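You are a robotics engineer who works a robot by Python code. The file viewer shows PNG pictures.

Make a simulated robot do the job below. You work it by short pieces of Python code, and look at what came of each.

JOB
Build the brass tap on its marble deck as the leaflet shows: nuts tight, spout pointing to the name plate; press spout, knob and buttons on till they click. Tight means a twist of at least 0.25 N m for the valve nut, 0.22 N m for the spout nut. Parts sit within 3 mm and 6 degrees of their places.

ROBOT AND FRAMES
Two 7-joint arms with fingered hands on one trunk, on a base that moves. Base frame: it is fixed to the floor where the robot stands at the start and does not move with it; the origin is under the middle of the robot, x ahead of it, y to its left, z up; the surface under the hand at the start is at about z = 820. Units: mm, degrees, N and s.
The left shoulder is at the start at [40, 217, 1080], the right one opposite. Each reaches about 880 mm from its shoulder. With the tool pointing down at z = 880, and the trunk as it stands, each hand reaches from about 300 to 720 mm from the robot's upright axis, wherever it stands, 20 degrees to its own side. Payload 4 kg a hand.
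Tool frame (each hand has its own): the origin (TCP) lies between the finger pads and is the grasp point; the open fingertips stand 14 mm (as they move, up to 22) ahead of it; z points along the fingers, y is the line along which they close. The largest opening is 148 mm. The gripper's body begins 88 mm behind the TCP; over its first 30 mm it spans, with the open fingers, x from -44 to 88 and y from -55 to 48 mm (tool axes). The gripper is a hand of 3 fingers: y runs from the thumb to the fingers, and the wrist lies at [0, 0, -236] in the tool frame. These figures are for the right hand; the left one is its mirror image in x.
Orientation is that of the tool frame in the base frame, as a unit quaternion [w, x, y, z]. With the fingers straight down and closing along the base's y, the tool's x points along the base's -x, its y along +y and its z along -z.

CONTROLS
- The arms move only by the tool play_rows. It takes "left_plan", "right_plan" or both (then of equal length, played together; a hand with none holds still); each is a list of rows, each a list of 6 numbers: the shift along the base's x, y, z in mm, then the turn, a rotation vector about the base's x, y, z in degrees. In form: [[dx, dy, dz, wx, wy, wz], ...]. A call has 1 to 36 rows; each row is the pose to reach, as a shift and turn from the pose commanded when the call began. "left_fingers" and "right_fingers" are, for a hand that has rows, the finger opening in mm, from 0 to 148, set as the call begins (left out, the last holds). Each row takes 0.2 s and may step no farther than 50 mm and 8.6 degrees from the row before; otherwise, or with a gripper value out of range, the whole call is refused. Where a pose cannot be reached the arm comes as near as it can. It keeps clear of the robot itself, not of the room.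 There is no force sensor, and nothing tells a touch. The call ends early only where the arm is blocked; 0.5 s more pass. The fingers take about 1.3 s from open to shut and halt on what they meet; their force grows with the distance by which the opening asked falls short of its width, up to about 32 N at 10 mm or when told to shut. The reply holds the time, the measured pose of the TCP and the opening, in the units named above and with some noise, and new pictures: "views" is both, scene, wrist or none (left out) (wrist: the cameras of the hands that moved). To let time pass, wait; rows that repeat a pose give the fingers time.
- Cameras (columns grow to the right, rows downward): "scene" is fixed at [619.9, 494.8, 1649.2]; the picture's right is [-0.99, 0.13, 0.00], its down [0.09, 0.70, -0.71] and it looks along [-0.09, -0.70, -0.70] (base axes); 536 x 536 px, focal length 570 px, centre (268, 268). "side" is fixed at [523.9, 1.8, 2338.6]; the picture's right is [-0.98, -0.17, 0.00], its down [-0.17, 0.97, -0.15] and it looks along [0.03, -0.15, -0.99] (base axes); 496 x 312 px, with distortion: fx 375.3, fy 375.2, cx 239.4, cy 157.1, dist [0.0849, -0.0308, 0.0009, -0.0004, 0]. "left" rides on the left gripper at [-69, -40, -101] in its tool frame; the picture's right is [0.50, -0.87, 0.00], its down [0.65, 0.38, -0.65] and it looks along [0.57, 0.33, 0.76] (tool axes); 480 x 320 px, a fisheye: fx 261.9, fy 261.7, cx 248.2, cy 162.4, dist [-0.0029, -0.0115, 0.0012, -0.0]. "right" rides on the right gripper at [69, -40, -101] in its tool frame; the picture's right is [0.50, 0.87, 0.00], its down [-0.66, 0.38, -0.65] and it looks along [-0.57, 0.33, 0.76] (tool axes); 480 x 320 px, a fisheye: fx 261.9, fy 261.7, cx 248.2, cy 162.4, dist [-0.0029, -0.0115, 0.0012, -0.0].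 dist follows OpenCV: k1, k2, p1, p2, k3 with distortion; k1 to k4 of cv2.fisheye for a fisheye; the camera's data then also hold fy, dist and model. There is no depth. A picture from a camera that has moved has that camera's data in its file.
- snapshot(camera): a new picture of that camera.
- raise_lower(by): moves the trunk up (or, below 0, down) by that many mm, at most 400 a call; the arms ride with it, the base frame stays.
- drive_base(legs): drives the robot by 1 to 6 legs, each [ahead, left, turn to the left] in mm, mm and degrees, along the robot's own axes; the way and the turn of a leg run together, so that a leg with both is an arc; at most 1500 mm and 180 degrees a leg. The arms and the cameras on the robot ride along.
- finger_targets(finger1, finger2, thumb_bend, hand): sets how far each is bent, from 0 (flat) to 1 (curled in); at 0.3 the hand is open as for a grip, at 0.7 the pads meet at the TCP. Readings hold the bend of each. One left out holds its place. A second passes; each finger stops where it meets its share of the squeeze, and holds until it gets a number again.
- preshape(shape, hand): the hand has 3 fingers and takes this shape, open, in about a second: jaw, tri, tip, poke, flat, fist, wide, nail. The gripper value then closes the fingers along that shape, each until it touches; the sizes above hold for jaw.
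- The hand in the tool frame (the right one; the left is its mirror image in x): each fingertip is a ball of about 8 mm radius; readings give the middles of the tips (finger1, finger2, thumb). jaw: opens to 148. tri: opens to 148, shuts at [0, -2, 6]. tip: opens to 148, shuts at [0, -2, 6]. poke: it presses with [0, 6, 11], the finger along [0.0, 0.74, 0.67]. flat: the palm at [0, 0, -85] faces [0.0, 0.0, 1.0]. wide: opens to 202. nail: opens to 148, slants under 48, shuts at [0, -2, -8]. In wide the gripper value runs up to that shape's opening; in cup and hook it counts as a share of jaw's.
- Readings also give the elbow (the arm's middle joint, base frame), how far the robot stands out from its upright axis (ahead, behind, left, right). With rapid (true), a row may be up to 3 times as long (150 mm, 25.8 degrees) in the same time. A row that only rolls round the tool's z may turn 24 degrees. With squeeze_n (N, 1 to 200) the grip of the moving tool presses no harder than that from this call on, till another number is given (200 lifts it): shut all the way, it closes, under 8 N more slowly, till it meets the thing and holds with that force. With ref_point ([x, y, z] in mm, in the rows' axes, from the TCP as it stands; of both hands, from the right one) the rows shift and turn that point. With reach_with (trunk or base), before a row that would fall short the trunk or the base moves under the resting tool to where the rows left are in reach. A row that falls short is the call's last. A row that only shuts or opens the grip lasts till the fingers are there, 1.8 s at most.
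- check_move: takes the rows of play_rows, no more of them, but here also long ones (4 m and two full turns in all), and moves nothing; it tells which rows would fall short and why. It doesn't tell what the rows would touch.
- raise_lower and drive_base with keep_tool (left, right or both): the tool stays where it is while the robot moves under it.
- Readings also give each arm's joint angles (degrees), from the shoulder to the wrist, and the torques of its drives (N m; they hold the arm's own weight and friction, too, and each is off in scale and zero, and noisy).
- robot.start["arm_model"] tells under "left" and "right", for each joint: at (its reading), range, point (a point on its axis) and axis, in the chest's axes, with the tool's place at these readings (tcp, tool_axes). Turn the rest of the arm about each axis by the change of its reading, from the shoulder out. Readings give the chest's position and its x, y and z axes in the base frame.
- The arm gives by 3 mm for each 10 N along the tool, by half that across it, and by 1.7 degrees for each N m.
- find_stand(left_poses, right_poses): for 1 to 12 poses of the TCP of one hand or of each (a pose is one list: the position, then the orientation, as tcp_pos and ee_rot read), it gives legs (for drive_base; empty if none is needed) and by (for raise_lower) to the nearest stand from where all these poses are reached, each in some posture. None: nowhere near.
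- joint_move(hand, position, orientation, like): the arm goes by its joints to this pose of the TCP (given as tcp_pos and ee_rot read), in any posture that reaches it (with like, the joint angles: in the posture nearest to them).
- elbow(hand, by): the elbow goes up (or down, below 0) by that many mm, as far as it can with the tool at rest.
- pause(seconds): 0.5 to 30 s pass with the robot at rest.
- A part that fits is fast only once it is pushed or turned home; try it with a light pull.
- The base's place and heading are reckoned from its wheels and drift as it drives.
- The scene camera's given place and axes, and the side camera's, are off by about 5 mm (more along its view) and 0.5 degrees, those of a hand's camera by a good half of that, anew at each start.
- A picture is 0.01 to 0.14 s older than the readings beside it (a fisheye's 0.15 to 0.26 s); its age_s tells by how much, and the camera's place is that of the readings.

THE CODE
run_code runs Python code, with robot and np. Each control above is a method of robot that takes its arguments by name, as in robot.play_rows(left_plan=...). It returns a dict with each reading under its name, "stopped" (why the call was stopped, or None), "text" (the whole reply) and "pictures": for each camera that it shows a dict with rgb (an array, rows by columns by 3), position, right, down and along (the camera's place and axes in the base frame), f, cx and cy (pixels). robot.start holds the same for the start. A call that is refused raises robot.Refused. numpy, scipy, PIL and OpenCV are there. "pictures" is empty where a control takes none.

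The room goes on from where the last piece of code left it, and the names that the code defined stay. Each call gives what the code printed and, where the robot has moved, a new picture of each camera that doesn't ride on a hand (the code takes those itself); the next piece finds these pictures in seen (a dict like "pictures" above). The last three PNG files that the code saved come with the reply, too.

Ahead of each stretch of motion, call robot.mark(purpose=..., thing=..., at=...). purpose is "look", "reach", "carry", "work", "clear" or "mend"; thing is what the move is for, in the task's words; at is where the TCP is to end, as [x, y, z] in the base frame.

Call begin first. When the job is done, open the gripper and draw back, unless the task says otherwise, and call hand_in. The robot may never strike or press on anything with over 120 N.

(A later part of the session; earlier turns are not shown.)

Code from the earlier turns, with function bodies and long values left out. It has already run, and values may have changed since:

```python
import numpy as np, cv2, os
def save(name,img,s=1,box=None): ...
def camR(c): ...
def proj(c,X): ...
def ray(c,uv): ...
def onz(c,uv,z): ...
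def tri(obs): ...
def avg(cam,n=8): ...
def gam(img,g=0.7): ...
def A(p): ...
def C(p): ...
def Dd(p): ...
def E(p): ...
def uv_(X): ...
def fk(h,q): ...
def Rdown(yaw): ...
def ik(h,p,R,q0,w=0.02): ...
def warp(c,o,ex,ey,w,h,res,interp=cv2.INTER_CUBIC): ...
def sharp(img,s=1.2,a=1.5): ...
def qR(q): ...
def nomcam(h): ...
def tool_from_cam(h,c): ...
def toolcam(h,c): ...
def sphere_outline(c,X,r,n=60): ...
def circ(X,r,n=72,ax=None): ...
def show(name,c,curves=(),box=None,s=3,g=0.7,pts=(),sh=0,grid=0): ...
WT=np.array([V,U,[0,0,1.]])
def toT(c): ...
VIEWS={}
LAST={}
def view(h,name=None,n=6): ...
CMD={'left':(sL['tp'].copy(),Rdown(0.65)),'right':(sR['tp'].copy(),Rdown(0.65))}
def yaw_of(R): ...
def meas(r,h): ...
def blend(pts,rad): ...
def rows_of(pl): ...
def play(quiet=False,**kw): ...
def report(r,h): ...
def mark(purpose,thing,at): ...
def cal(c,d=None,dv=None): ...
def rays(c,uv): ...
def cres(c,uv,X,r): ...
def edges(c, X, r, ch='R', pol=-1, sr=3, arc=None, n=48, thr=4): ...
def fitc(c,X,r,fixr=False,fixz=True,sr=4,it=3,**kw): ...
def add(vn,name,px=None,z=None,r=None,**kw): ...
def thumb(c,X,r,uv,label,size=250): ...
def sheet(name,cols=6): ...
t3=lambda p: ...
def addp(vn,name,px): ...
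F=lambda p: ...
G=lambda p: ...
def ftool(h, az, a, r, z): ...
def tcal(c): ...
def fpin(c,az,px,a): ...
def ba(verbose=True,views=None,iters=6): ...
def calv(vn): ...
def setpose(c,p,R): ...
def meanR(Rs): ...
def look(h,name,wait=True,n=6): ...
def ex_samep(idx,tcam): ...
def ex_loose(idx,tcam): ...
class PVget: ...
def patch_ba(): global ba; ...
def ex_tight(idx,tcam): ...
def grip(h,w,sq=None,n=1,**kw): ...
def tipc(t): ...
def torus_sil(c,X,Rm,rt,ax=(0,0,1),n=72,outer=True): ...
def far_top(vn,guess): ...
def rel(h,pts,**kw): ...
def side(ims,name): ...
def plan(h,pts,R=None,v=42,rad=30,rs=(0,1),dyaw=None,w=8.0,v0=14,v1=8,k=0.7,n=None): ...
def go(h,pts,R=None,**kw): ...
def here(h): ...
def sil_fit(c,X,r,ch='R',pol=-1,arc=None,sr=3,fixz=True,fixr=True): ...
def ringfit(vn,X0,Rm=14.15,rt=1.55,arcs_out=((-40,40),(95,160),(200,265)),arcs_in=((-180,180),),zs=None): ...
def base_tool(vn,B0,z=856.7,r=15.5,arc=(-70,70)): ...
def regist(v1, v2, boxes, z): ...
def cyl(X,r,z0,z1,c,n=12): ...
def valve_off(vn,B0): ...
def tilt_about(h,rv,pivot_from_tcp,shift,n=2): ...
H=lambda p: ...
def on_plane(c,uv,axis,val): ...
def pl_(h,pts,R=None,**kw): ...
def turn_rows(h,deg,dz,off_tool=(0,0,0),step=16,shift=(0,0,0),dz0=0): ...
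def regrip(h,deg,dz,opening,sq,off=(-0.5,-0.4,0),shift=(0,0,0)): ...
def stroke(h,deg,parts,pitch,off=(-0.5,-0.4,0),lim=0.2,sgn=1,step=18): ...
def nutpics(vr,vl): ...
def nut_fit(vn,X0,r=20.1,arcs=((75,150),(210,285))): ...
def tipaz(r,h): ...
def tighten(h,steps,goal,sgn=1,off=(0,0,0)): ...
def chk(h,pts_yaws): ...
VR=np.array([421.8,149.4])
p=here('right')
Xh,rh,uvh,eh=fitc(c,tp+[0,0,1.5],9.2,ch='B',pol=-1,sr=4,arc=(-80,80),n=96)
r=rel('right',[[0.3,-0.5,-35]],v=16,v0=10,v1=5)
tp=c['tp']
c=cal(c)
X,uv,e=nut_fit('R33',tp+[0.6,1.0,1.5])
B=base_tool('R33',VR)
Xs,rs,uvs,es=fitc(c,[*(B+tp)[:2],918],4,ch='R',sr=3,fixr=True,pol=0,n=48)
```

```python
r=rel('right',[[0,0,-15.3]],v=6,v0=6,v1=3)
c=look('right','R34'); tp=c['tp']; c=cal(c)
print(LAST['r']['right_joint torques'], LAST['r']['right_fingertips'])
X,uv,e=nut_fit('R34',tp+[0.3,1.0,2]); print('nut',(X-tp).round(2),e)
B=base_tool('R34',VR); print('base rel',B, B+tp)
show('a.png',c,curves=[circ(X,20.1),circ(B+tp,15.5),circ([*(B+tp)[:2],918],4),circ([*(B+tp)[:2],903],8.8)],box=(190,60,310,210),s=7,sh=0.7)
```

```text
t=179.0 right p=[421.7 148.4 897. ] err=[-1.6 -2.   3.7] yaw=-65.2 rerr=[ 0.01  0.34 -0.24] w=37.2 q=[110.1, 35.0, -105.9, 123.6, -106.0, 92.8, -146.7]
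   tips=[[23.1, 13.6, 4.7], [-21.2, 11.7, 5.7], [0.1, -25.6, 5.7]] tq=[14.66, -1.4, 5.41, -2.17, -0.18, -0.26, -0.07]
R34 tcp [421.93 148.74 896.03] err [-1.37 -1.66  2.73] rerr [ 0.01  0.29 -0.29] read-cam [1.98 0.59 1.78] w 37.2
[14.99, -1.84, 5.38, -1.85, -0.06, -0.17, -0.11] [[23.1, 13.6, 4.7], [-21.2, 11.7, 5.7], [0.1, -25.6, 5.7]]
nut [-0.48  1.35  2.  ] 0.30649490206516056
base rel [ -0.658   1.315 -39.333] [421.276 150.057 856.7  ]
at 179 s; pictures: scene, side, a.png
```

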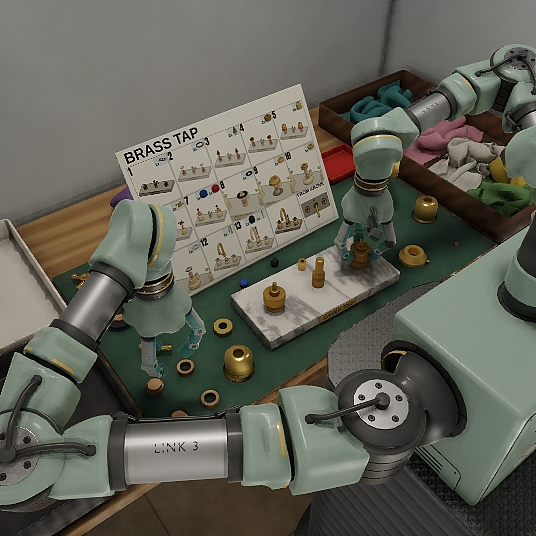

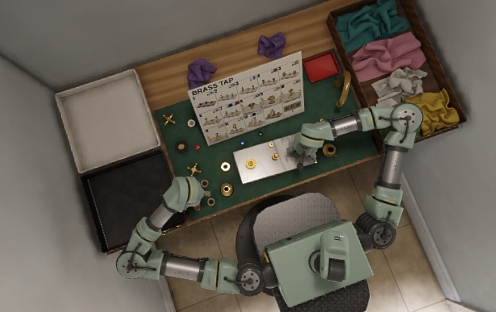

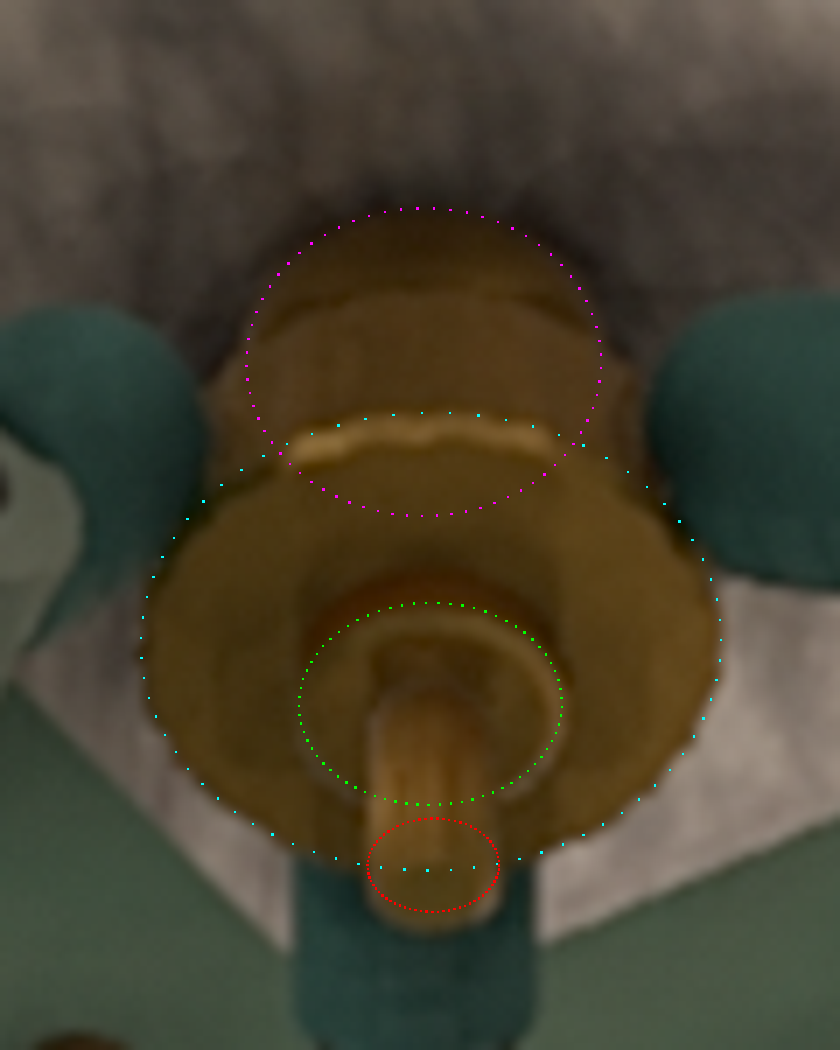

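```python
mark('work','second valve nut',[421.6,149.8,889])
off=CMD['right'][1].T@np.array([-0.2,1.2,0]); print(off)
r=stroke('right',305,2,1.8,off=off)
c=look('right','R35'); tp=c['tp']; c=cal(c)
X,uv,e=nut_fit('R35',tp+[0,0,2]); print('nut',(X-tp).round(2),e)
B=base_tool('R35',VR); print('base rel',B, B+tp)
show('a.png',c,curves=[circ(X,20.1),circ(B+tp,15.5),circ([*(B+tp)[:2],918],4),circ([*(B+tp)[:2],903],8.8)],box=(190,60,310,210),s=6,sh=0.7)
```

```text
[1.172 0.326 0.   ]
t=181.8 right p=[420.7 151.2 894.9] err=[-1.7 -1.4  2.4] yaw=142.5 rerr=[-0.05  0.22  0.05] w=37.7 q=[97.3, 36.0, -89.7, 123.7, -118.2, 110.2, 0.3]
   tips=[[23.1, 13.6, 4.7], [-21.0, 13.1, 5.4], [0.1, -25.6, 5.7]] tq=[14.25, -1.49, 5.49, -0.87, 0.23, -0.05, 0.03]
t=184.2 right p=[420.2 149.8 894.5] err=[-4.  -1.3  2.7] yaw=-10.0 rerr=[-0.1   0.21  0.04] w=37.8 q=[81.7, 33.8, -69.7, 123.4, -138.3, 136.2, 138.2]
   tips=[[22.2, 13.2, 4.7], [-22.1, 11.8, 5.0], [0.1, -25.6, 5.7]] tq=[14.93, -0.52, 5.76, -1.33, -0.6, -0.54, 0.03]
R35 tcp [422.1  150.29 894.73] err [-2.1  -0.79  2.96] rerr [-0.03  0.24  0.03] read-cam [-0.78  0.39 -0.22] w 37.8
nut [0.05 0.32 2.  ] 0.3908071013384641
base rel [ -0.299  -0.084 -38.031] [421.801 150.203 856.7  ]
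at 185 s; pictures: scene, side, a.png
```

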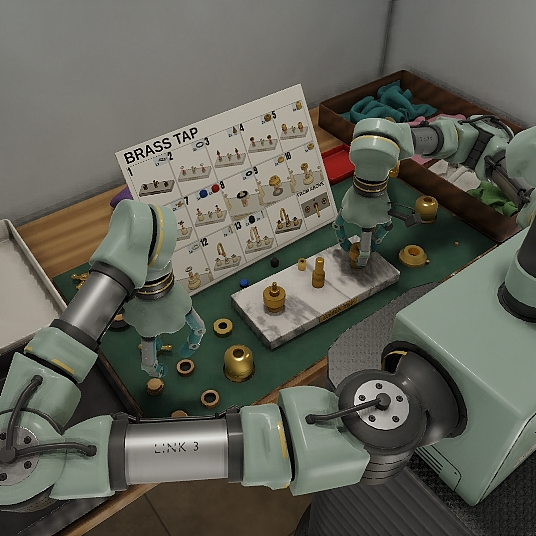

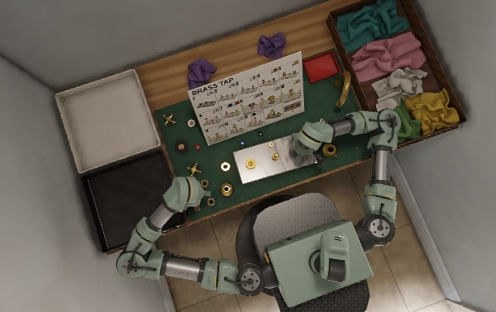

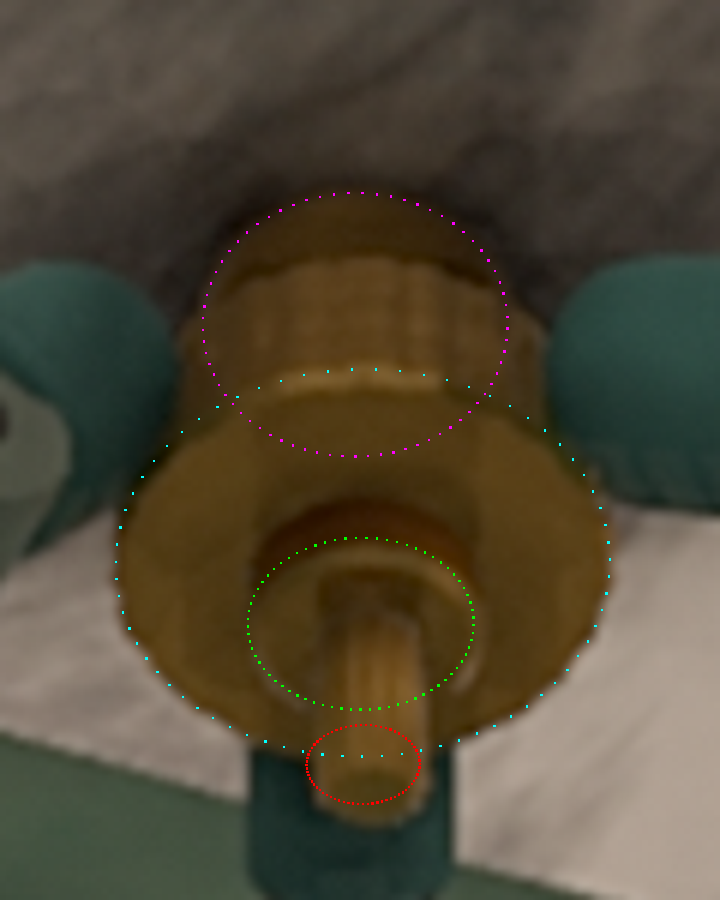

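```python
sh=[(-1.0,0.6,0),(0,0,0),(0,0,0)]
for i in range(3):
    r=regrip('right',305,0.4 if i==0 else 0,52,9,shift=sh[i])
    print('centre',tipc(r['right_fingertips']))
    r=stroke('right',305,1 if i<2 else 2,1.8)
    if abs(r['right_joint torques'][6])>0.2 or r['stopped']: break
c=look('right','R36'); tp=c['tp']; c=cal(c)
X,uv,e=nut_fit('R36',tp+[0,0,3]); print('nut',(X-tp).round(2),e)
B=base_tool('R36',VR); print('base rel',B, B+tp)
show('a.png',c,curves=[circ(X,20.1),circ(B+tp,15.5),circ([*(B+tp)[:2],918],4),circ([*(B+tp)[:2],903],8.8)],box=(190,60,310,220),s=6,sh=0.7)
```

```text
t=190.0 right p=[421.8 150.9 893.1] err=[-2.  -0.9  0.9] yaw=-65.2 rerr=[-0.11  0.12 -0.24] w=37.0 q=[110.9, 34.2, -107.2, 123.6, -105.5, 91.3, -145.8]
   tips=[[21.2, 11.8, 5.6], [-23.0, 13.8, 6.1], [0.3, -26.5, 5.9]] tq=[15.89, -1.23, 5.79, -1.87, 0.05, 0.07, -0.14]
centre (array([-1.509, -0.66 ,  5.867]), np.float64(17.902922243114578))
t=194.0 right p=[420.8 151.2 891.6] err=[-2.4 -0.5  1. ] yaw=-9.8 rerr=[ 0.15 -0.06  0.2 ] w=37.0 q=[82.7, 34.1, -71.0, 123.9, -136.3, 133.6, 140.3]
   tips=[[21.8, 11.9, 5.8], [-21.3, 11.9, 5.2], [0.3, -26.4, 4.9]] tq=[16.14, 0.93, 6.08, -0.85, -0.44, -0.08, 0.02]
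t=199.7 right p=[420.8 150.  890.6] err=[-3.  -1.8 -0. ] yaw=-65.0 rerr=[0.   0.   0.02] w=37.8 q=[110.9, 34.3, -107.5, 123.8, -105.6, 90.7, -145.7]
   tips=[[22.0, 14.1, 5.8], [-23.0, 13.3, 5.7], [0.3, -27.0, 5.8]] tq=[15.51, -1.3, 5.76, -1.69, -0.11, -0.08, -0.06]
centre (array([-0.249, -0.432,  5.767]), np.float64(18.573995675386804))
t=203.7 right p=[420.6 150.7 889.3] err=[-2.6 -0.9  0.2] yaw=-10.2 rerr=[-0.1   0.21 -0.21] w=36.4 q=[82.4, 34.0, -71.3, 123.8, -136.8, 133.8, 140.2]
   tips=[[22.1, 12.7, 5.7], [-22.9, 12.9, 4.6], [-0.3, -25.5, 6.3]] tq=[16.18, 0.46, 5.95, -1.36, -0.35, -0.15, 0.01]
t=209.7 right p=[420.9 150.2 891.1] err=[-2.8 -1.6  2. ] yaw=-65.3 rerr=[-0.12 -0.11 -0.34] w=37.1 q=[111.2, 34.1, -108.2, 123.9, -105.5, 90.3, -145.1]
   tips=[[21.2, 13.3, 5.6], [-22.5, 12.9, 4.8], [0.3, -25.4, 6.3]] tq=[16.17, -1.02, 5.89, -2.19, -0.24, -0.08, -0.1]
centre (array([-0.53 ,  0.042,  5.567]), np.float64(17.455590745358226))
t=212.1 right p=[421.2 150.1 890.2] err=[-2.6 -0.5  1.8] yaw=142.5 rerr=[-0.05  0.22 -0.04] w=35.6 q=[99.6, 36.2, -93.4, 123.9, -116.0, 106.0, 1.9]
   tips=[[21.5, 13.0, 6.0], [-22.1, 14.1, 5.7], [0.0, -25.5, 6.3]] tq=[15.37, -0.86, 5.65, -0.8, 0.33, 0.45, 0.02]
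t=214.4 right p=[419.3 151.  888.7] err=[-3.9 -0.6  1.1] yaw=-10.1 rerr=[-0.1   0.21 -0.05] w=35.8 q=[83.4, 34.3, -72.2, 123.9, -135.2, 132.3, 141.3]
   tips=[[21.8, 13.4, 5.7], [-22.1, 14.1, 5.7], [0.0, -25.5, 6.3]] tq=[15.54, -0.75, 5.99, -0.74, 0.18, 0.01, 0.01]
R36 tcp [420.97 150.42 889.34] err [-2.23 -1.26  1.74] rerr [-0.14  0.21  0.03] read-cam [-0.57  2.28 -0.73] w 35.8
nut [1.16 0.01 3.  ] 0.3912755052564547
base rel [  0.432  -0.406 -32.635] [421.397 150.012 856.7  ]
at 215 s; pictures: scene, side, a.png
```

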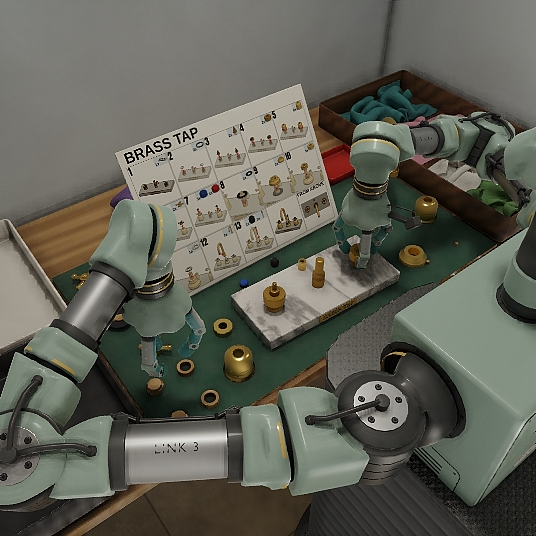

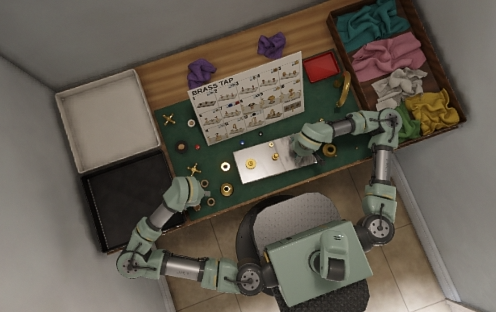

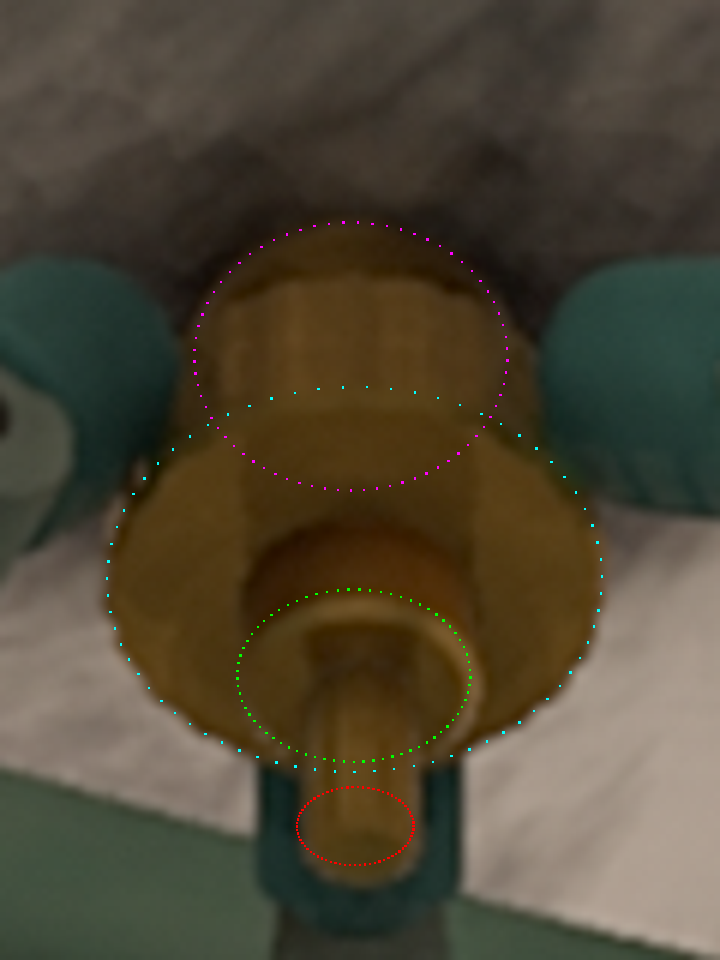

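```python
r=regrip('right',305,-0.3,52,12,shift=(0.4,-0.3,0))
print('centre',tipc(r['right_fingertips']))
az0=tipaz(r,'right'); tot=0
for s in [90,50,30,22,22,22,22,22]:
    r=play(right=turn_rows('right',-s,-1.8*s/360,(-0.5,-0.4,0),step=18),rapid=True,quiet=True); tot+=s
    p,R=meas(r,'right'); tq=r['right_joint torques']
    print(tot,'tq7',tq[6],'tq56',tq[4:6],'err',(p-CMD['right'][0]).round(1),'az',tipaz(r,'right')-az0,'w',r['right_width'],'q7',r['right_joint angles'][6])
    if tq[6]>0.11 or np.abs(tipaz(r,'right')-az0).max()>7 or r['stopped']: break
```

```text
t=220.9 right p=[420.1 150.1 888.7] err=[-4.1 -1.4  1.4] yaw=-65.3 rerr=[-0.11  0.12 -0.34] w=35.3 q=[111.5, 34.0, -108.4, 123.6, -104.9, 90.0, -145.4]
   tips=[[22.3, 13.5, 5.4], [-23.5, 13.2, 6.1], [-0.3, -25.0, 5.2]] tq=[16.35, -1.68, 6.18, -2.89, -0.51, -0.38, -0.11]
centre (array([-0.519,  1.012,  5.567]), np.float64(18.01283334082489))
90 tq7 0.03 tq56 [-0.5, -0.22] err [-4.2 -1.4  0.6] az [-3.  0.  1.] w 35.6 q7 -58.0
140 tq7 0.01 tq56 [-0.59, -0.17] err [-3.6 -1.3  0.7] az [ 0. -2.  1.] w 35.5 q7 -9.9
170 tq7 -0.08 tq56 [0.1, -0.15] err [-3.5 -1.2  0.7] az [-1.  0.  1.] w 35.5 q7 18.7
192 tq7 -0.01 tq56 [-0.37, -0.03] err [-3.4 -1.4  0.7] az [-2. -1.  1.] w 35.5 q7 39.4
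214 tq7 0.02 tq56 [-0.04, 0.05] err [-3.4 -1.3  0.9] az [-2. -1.  1.] w 35.3 q7 60.2
236 tq7 0.06 tq56 [0.42, 0.5] err [-3.3 -1.7  1.6] az [-2. -1.  1.] w 35.2 q7 80.7
258 tq7 0.11 tq56 [0.27, 0.32] err [-3.3 -2.2  1.5] az [-3. -2.  1.] w 35.3 q7 99.6
280 tq7 0.23 tq56 [-0.18, -0.22] err [-3.3 -2.4  1.3] az [-4. -2.  1.] w 35.1 q7 119.0
at 229 s; pictures: scene, side
```

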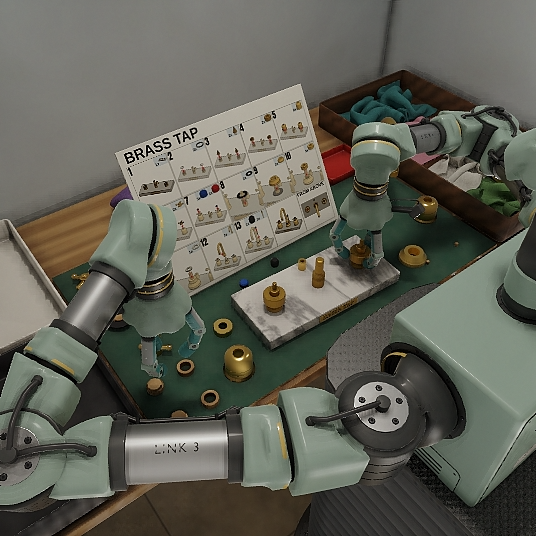

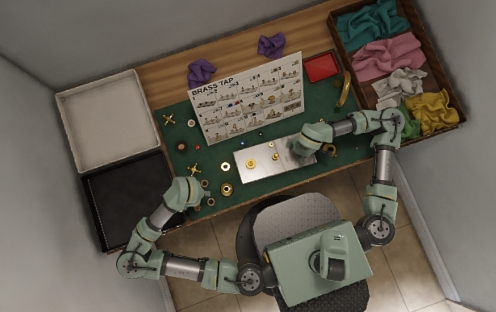

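```python
r=grip('right',0,20)
r=tighten('right',[8,6,5,4,4,4],0.37,off=(-0.5,-0.4,0))
```

```text
t=229.7 right p=[420.7 149.  886.3] err=[-2.8 -2.2  0.4] yaw=15.1 rerr=[-0.05  0.25  0.07] w=34.8 q=[86.0, 35.0, -76.1, 123.7, -131.4, 127.0, 119.1]
   tips=[[21.7, 10.8, 4.2], [-20.9, 13.5, 5.4], [0.1, -23.7, 5.3]] tq=[16.06, -0.81, 6.31, -1.19, -0.25, -0.32, 0.2]
yaw 7.4 lag 0.43 tq7 0.36 tq56 [-0.16, -0.16] err [-3.  -2.4  0.4] az [0. 3. 0.] w 34.7
yaw 1.6 lag 0.58 tq7 0.45 tq56 [-0.22, -0.2] err [-3.  -2.2  0.4] az [2. 0. 0.] w 34.7
at 231 s; pictures: scene, side
```

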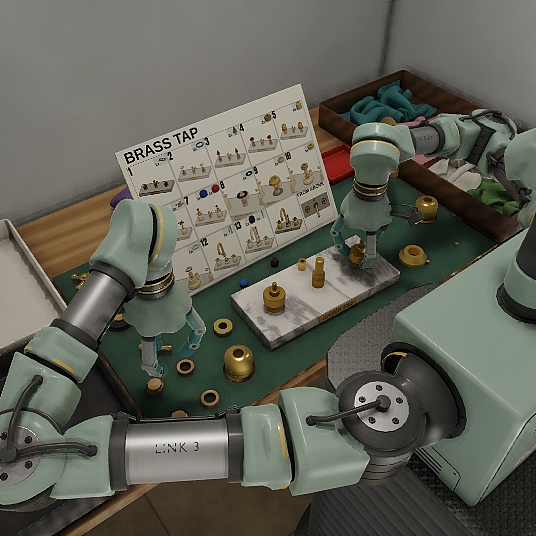

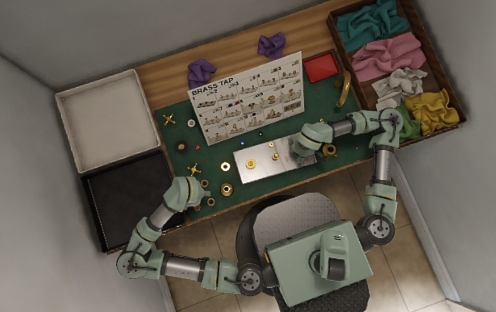

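```python
s=view('scene','S6',n=8); c=cal('S6')
BR=np.array([464.4,-94.8,875.5]); BL=np.array([370.8,474.2,875.5])
def bellcurves(B,z0=828): return [circ([B[0],B[1],z0+47.5],9.3),circ([B[0],B[1],z0],29),circ([B[0],B[1],z0+10],24),circ([B[0],B[1],z0+30],24)]
ims=[]
for B in (BL,BR):
    uv=proj(c,B-[0,0,22]); ims.append(show(None,c,curves=bellcurves(B),box=(uv[0]-28,uv[1]-28,uv[0]+28,uv[1]+28),s=12,sh=0.8))
side(ims,'a.png')
# which stored hand views see the bells from close by
for vn,v in VIEWS.items():
    if v['cam'] in('left','right'):
        cc=cal(vn)
        for nm,B in (('L',BL),('R',BR)):
            d=np.linalg.norm(B-cc['position']); uv=proj(cc,B-[0,0,20]); fr=(B-cc['position'])@cc['along']
            if d<230 and fr>0 and 25<uv[0]<455 and 25<uv[1]<295: print(vn,nm,round(d),uv.round(),cc['position'].round())
print(LAST['r']['right_elbow'], WT@np.array(LAST['r']['right_elbow']))
```

```text
L3 L 198 [440. 165.] [497. 594. 970.]
L4 L 189 [455. 185.] [496. 595. 949.]
L5 L 205 [434. 153.] [496. 596. 983.]
L8 L 211 [220. 193.] [ 450.  620. 1006.]
L9 L 188 [215. 231.] [450. 619. 966.]
L10 L 193 [215. 219.] [451. 618. 977.]
L14 L 218 [336. 260.] [375. 679. 951.]
L15 L 217 [337. 261.] [374. 679. 950.]
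R4 R 230 [97. 79.] [ 335. -165. 1052.]
R5 R 230 [97. 79.] [ 335. -165. 1052.]
L20 L 191 [213. 225.] [451. 618. 972.]
L21 L 191 [213. 225.] [451. 618. 971.]
R6 R 230 [97. 79.] [ 334. -165. 1052.]
R7 R 230 [97. 79.] [ 334. -165. 1052.]
R8 R 230 [97. 79.] [ 334. -165. 1052.]
L25 L 175 [314. 202.] [375. 620. 972.]
R18 L 202 [417. 139.] [347. 314. 995.]
R19 L 204 [417. 141.] [346. 312. 996.]
R20 L 201 [421. 141.] [347. 313. 993.]
R21 L 200 [421. 144.] [347. 313. 991.]
R22 L 199 [421. 144.] [346. 313. 990.]
R23 L 199 [421. 148.] [346. 313. 989.]
R24 L 183 [434. 102.] [331. 340. 993.]
R25 L 223 [398.  77.] [ 324.  338. 1046.]
R26 L 229 [360. 214.] [405. 278. 989.]
R27 L 229 [361. 215.] [406. 278. 988.]
R28 L 221 [384. 196.] [391. 285. 989.]
R29 L 218 [394. 189.] [386. 289. 988.]
[88.3, -393.6, 1060.0] [ 385.539 -118.649 1060.   ]
at 231 s; pictures: a.png
```

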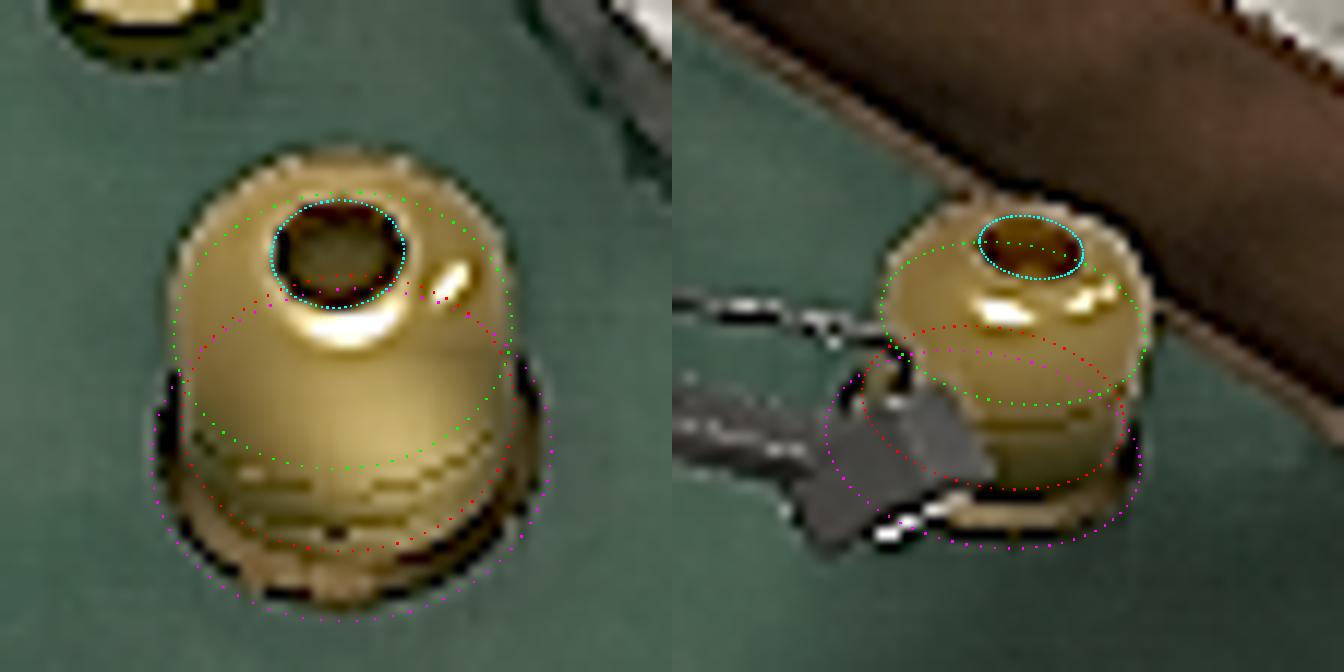

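```python
ims=[]
for vn in ('L9','L25','R22'):
    cc=cal(vn); uv=proj(cc,BL-[0,0,22]); ims.append(show(None,cc,curves=bellcurves(BL),box=(uv[0]-50,uv[1]-50,uv[0]+50,uv[1]+50),s=5.5,sh=0.8))
side(ims,'a.png')
c=cal('S6'); uv=proj(c,[590,-70,930])
show('b.png',c,box=(uv[0]-70,uv[1]-75,uv[0]+70,uv[1]+65),s=7,sh=0.8,pts=[[632,-100,828],[536,-36,928]])
for vn in VIEWS:
    if vn[0] in 'S':
        pass
ims=[]
for vn in ('S0','S1','S2','S3'):
    c=cal(vn); uv=proj(c,[590,-70,930]); ims.append(show(None,c,box=(uv[0]-45,uv[1]-75,uv[0]+45,uv[1]+65),s=5,sh=0.8))
side(ims,'c.png')
```

```text
at 231 s; pictures: a.png, b.png, c.png
```

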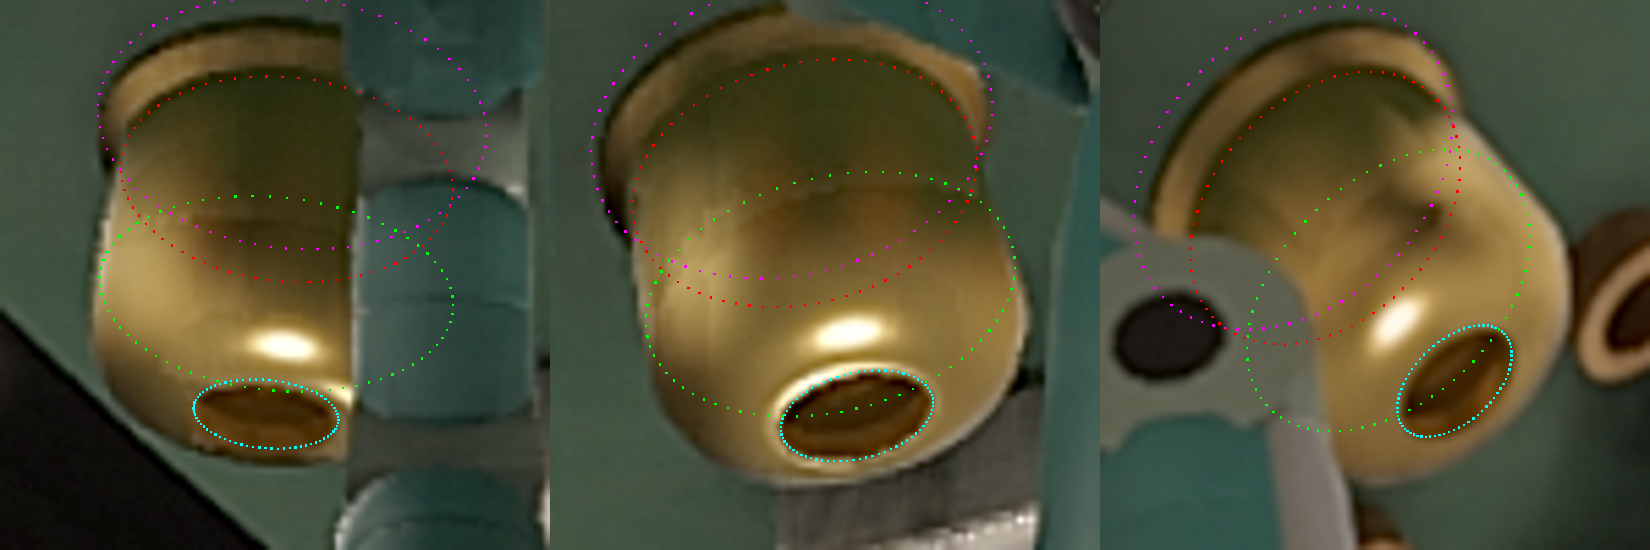

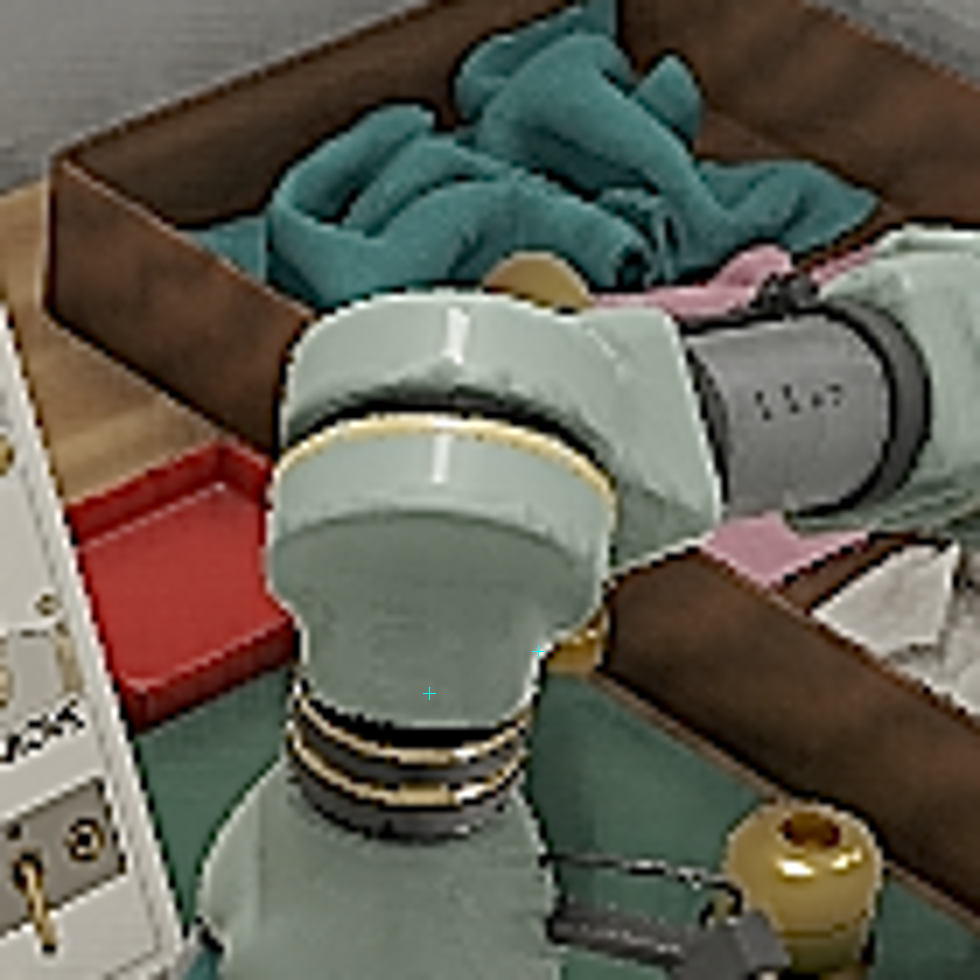

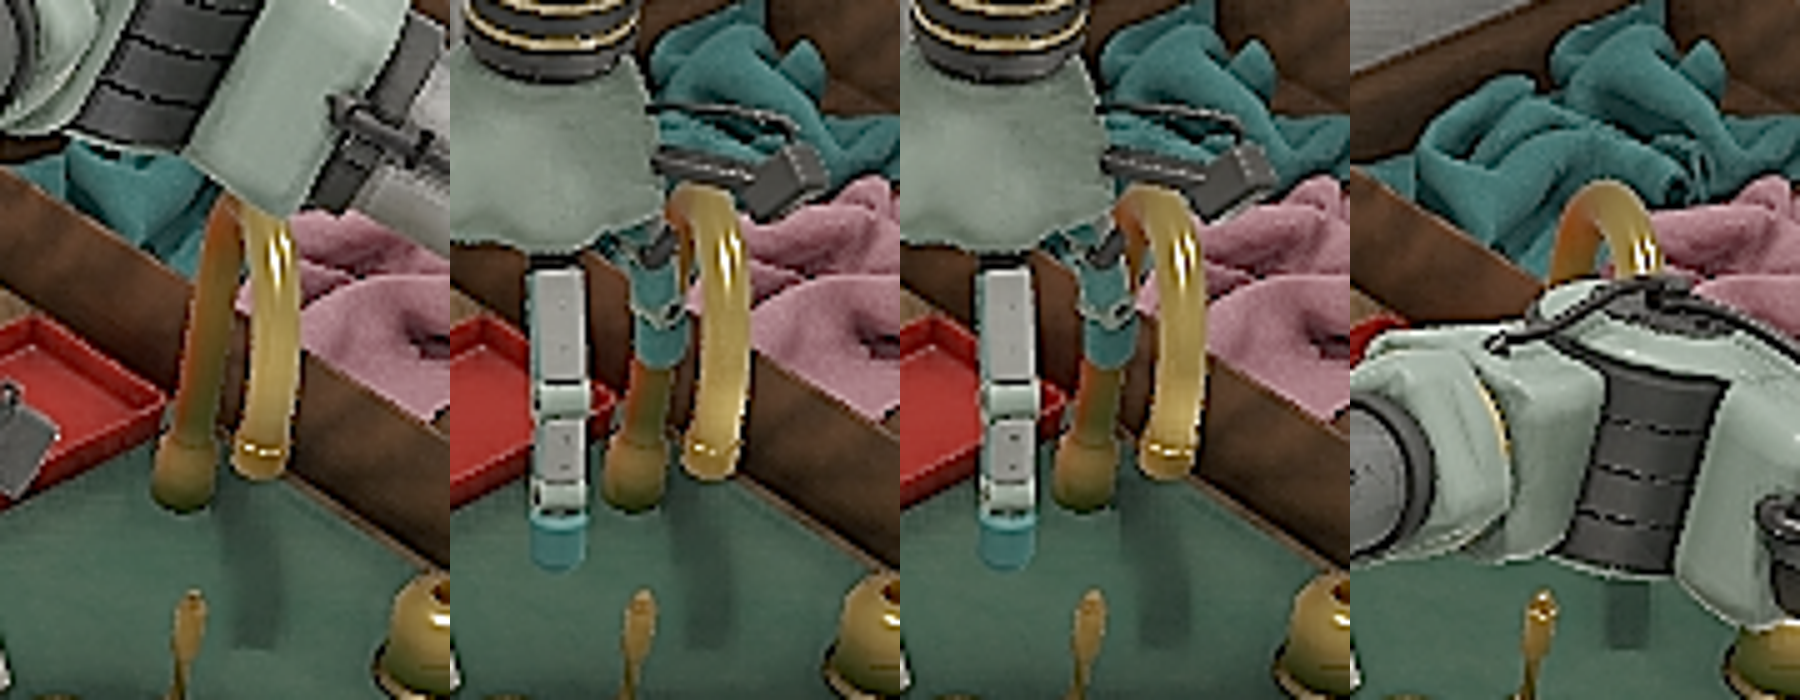

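```python
camp=np.array([464.4,-94.8-80,856+101])
ims=[]
for vn,hw,s_ in (('S3',75,5),('R4',90,4.2)):
    cc=cal(vn); uv=proj(cc,[464,-190,890])
    ims.append(show(None,cc,curves=[np.linspace([380,-161,892],[560,-161,892],40),np.linspace([420,-210,931],[510,-210,931],20),np.linspace([420,-210,880],[510,-210,880],20)],box=(uv[0]-hw,uv[1]-hw,uv[0]+hw,uv[1]+hw),s=s_,sh=0.6))
side(ims,'a.png')
for yw in (50,60):
    d=yw-1.6
    chk('right',[([421,150,955],0),([415,0,965],d/2),([430,-85,950],d),([464.4,-94.8,856],d)])
```

```text
every row is in reach
right fingertips at the last pose, as now bent (base frame): [[128.0, -433.0, 850.0], [170.0, -440.0, 850.0], [142.0, -473.0, 849.0]]
every row is in reach
right fingertips at the last pose, as now bent (base frame): [[125.0, -437.0, 850.0], [168.0, -436.0, 850.0], [147.0, -473.0, 849.0]]
at 231 s; pictures: scene, side, a.png
```

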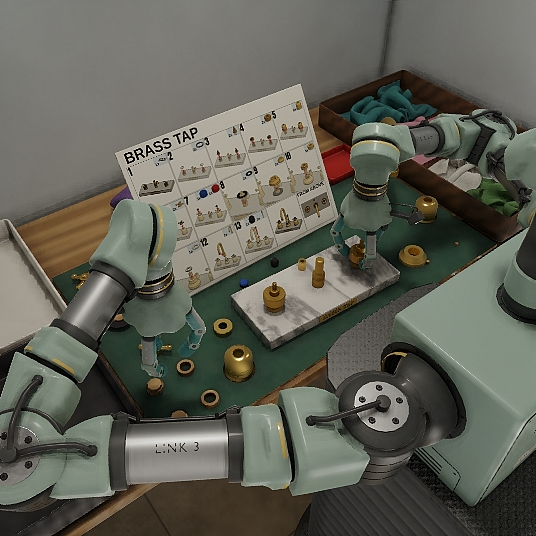

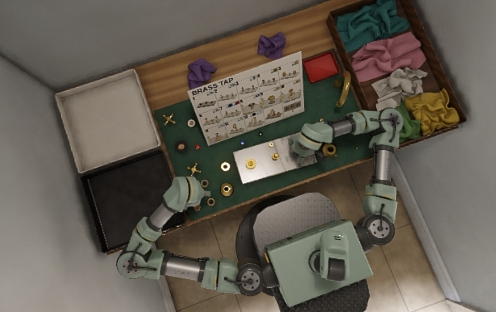

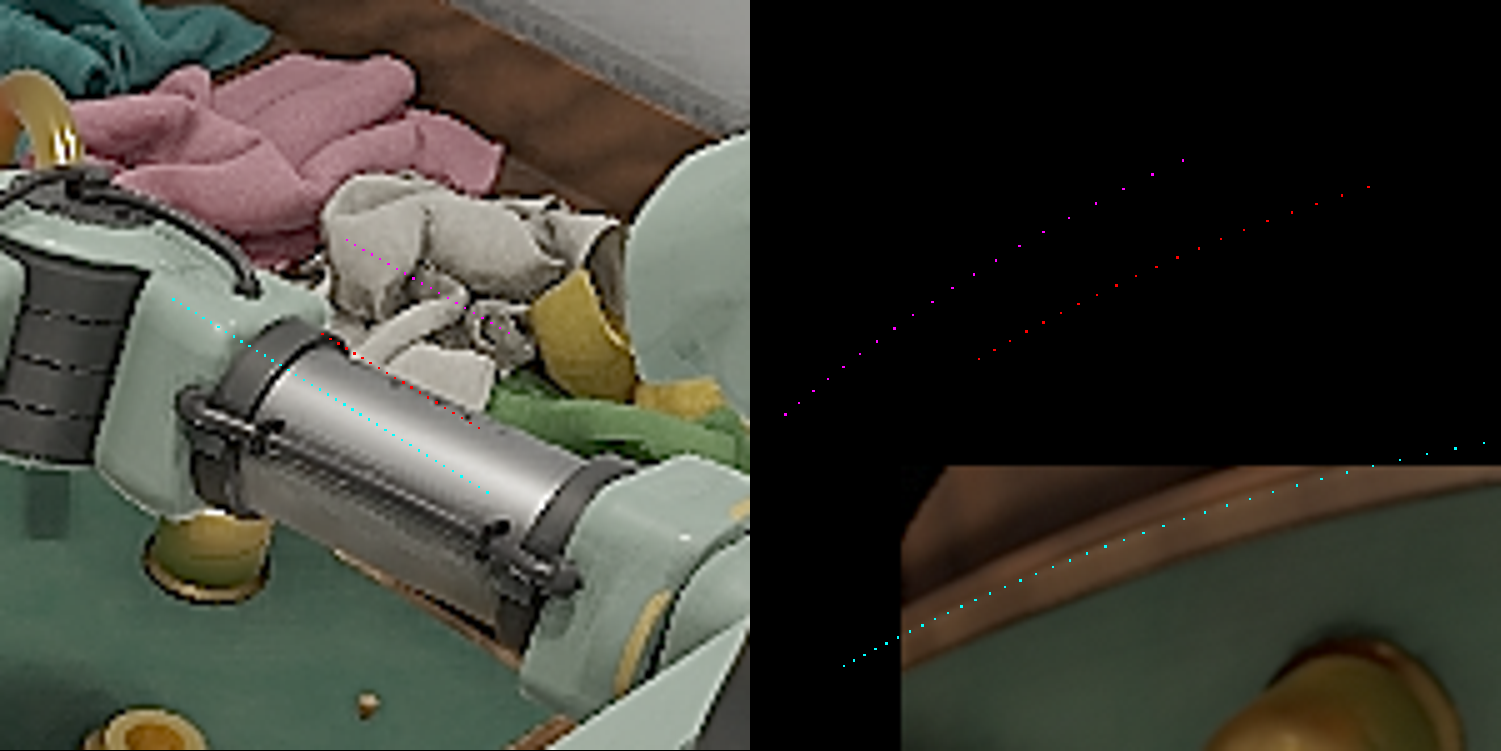

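```python
mark('clear','second valve nut',[421,150,950])
p=here('right')
pl=[(np.zeros(3),np.zeros(3))]*2+pl_('right',[[p[0],p[1],948]],v=30,v0=10,v1=25)
r=play(right=pl,right_fingers=64,quiet=True)
mark('reach','bells',[464.4,-94.8,860])
plr=pl_('right',[[418,120,958],[412,20,960],[420,-85,950],[464.4,-94.8,935],[464.4,-94.8,900]],dyaw=58,rs=(0.03,0.6),v=45,v0=25,rad=35)
pll=pl_('left',[[372,480,945],[370.8,474.2,900]],v=26,rad=35,n=len(plr)-2)
print(len(plr),len(pll))
r=play(right=plr,left=pll,left_fingers=64)
cr=look('right','R37'); cl=look('left','L42',wait=False)
side([show(None,cal(cl),curves=bellcurves(BL),s=2),show(None,cal(cr),curves=bellcurves(BR),s=2)],'a.png')
```

```text
13 11
t=237.7 left p=[371.1 475.  900.3] err=[ 1.  -0.8  1.1] yaw=100.0 rerr=[-0.15 -0.21  0.02] w=63.0 q=[84.0, 46.8, -69.6, 135.5, -129.3, 131.0, 50.8]
   tips=[[-34.0, 19.8, 6.1], [34.6, 19.9, 5.8], [0.5, -40.1, 5.8]] tq=[13.81, 0.93, 6.74, -0.87, -0.08, 0.08, 0.16]
t=237.7 right p=[463.3 -92.8 899.5] err=[-2.3  1.5  0.9] yaw=58.9 rerr=[ 0.16  0.04 -0.13] w=63.9 q=[97.5, 66.9, -89.4, 109.6, -124.6, 118.1, 34.9]
   tips=[[34.9, 19.6, 6.1], [-34.7, 20.4, 6.6], [0.7, -40.4, 5.7]] tq=[13.06, -1.84, 6.7, -0.84, 0.01, 0.06, -0.03]
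R37 tcp [465.23 -92.42 900.23] err [-0.37  1.88  1.63] rerr [ 0.21  0.05 -0.13] read-cam [-0.81  0.62 -0.55] w 63.9
L42 tcp [371.25 474.27 900.49] err [ 1.15 -1.53  1.29] rerr [-0.12 -0.17  0.01] read-cam [-0.18  0.46 -0.14] w 63.0
at 238 s; pictures: scene, side, a.png
```

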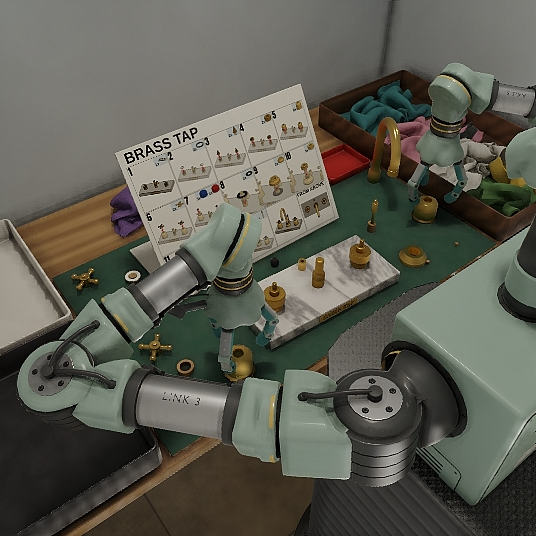

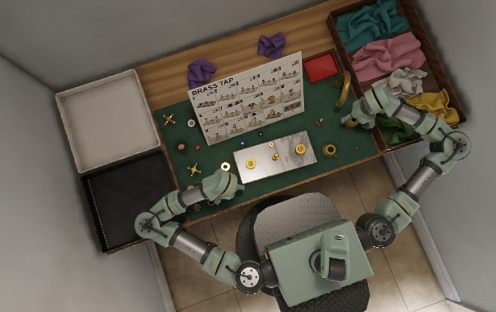

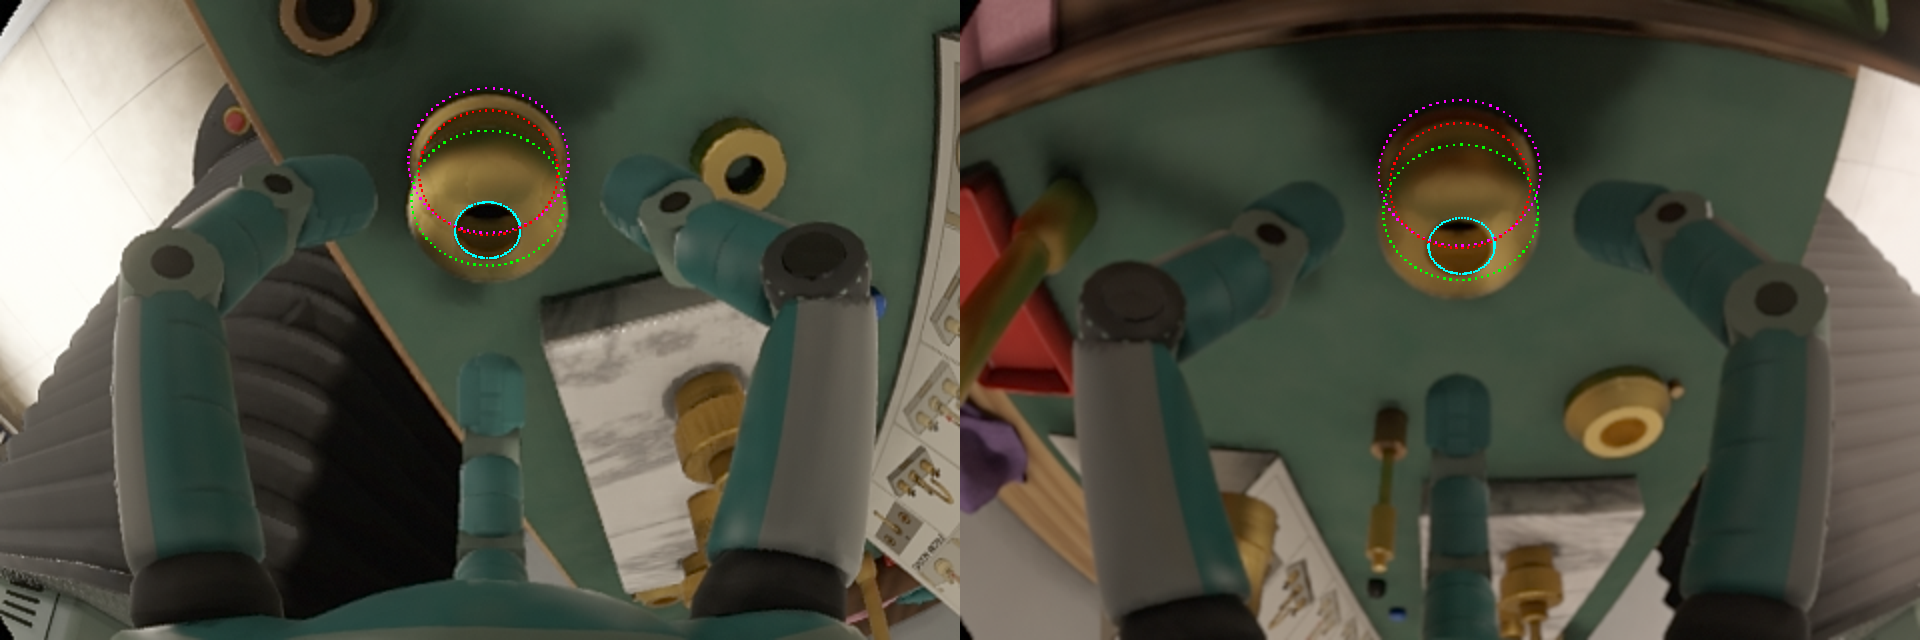

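```python
for vn,B in (('L42',BL),('R37',BR)):
    X,r_,uv,e=fitc(cal(vn),B,9.3,ch='R',pol=1,sr=3); print(vn,X.round(2),round(r_,2),len(uv),round(e,2))
dl=np.array([370.8,474.2,858])-VIEWS['L42']['tp']; dr=np.array([464.4,-94.8,858])-VIEWS['R37']['tp']
r=play(left=pl_('left',[here('left')+dl],v=22,v0=12,v1=6),right=pl_('right',[here('right')+dr],v=22,v0=12,v1=6),quiet=True)
z=[(np.zeros(3),np.zeros(3))]
r=play(left=z,right=z,left_fingers=0,right_fingers=0,squeeze_n=12)
print(tipc(r['left_fingertips']),tipc(r['right_fingertips']))
cr=look('right','R38',wait=False); cl=look('left','L43',wait=False)
side([show(None,cal(cl),curves=bellcurves(BL),s=2),show(None,cal(cr),curves=bellcurves(BR),s=2)],'a.png')
```

```text
L42 [370.69 473.78 875.5 ] 9.45 48 0.15
R37 [465.44 -94.13 875.5 ] 9.39 48 0.16
t=241.0 left p=[369.1 474.3 857.2] err=[-0.6 -1.5  0.5] yaw=99.9 rerr=[-0.15 -0.21 -0.13] w=43.6 q=[78.4, 47.6, -72.6, 136.9, -134.3, 126.9, 52.6]
   tips=[[-25.2, 15.0, 6.1], [26.0, 15.3, 6.2], [0.1, -28.2, 6.1]] tq=[13.33, 1.97, 7.13, 0.21, -0.12, 0.11, 0.22]
t=241.0 right p=[461.7 -97.3 856.6] err=[-3.1 -0.6  0.2] yaw=58.9 rerr=[ 0.16  0.04 -0.13] w=43.8 q=[91.3, 67.9, -89.3, 110.5, -125.2, 111.5, 38.0]
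   tips=[[22.7, 13.3, 4.8], [-26.2, 16.4, 5.9], [0.1, -30.1, 6.6]] tq=[12.4, 0.18, 6.81, -0.43, -0.01, -0.02, -0.01]
(array([0.483, 1.033, 6.133]), np.float64(21.23509308467074)) (array([-2.757, -1.028,  5.767]), np.float64(21.211871025812584))
R38 tcp [462.2  -96.34 857.15] err [-2.56  0.35  0.78] rerr [ 0.14  0.04 -0.12] read-cam [ 1.43 -0.45 -0.58] w 43.8
L43 tcp [369.03 473.7  857.26] err [-0.62 -2.03  0.55] rerr [-0.12 -0.12 -0.09] read-cam [ 0.09  0.1  -0.11] w 43.6
at 241 s; pictures: scene, side, a.png
```

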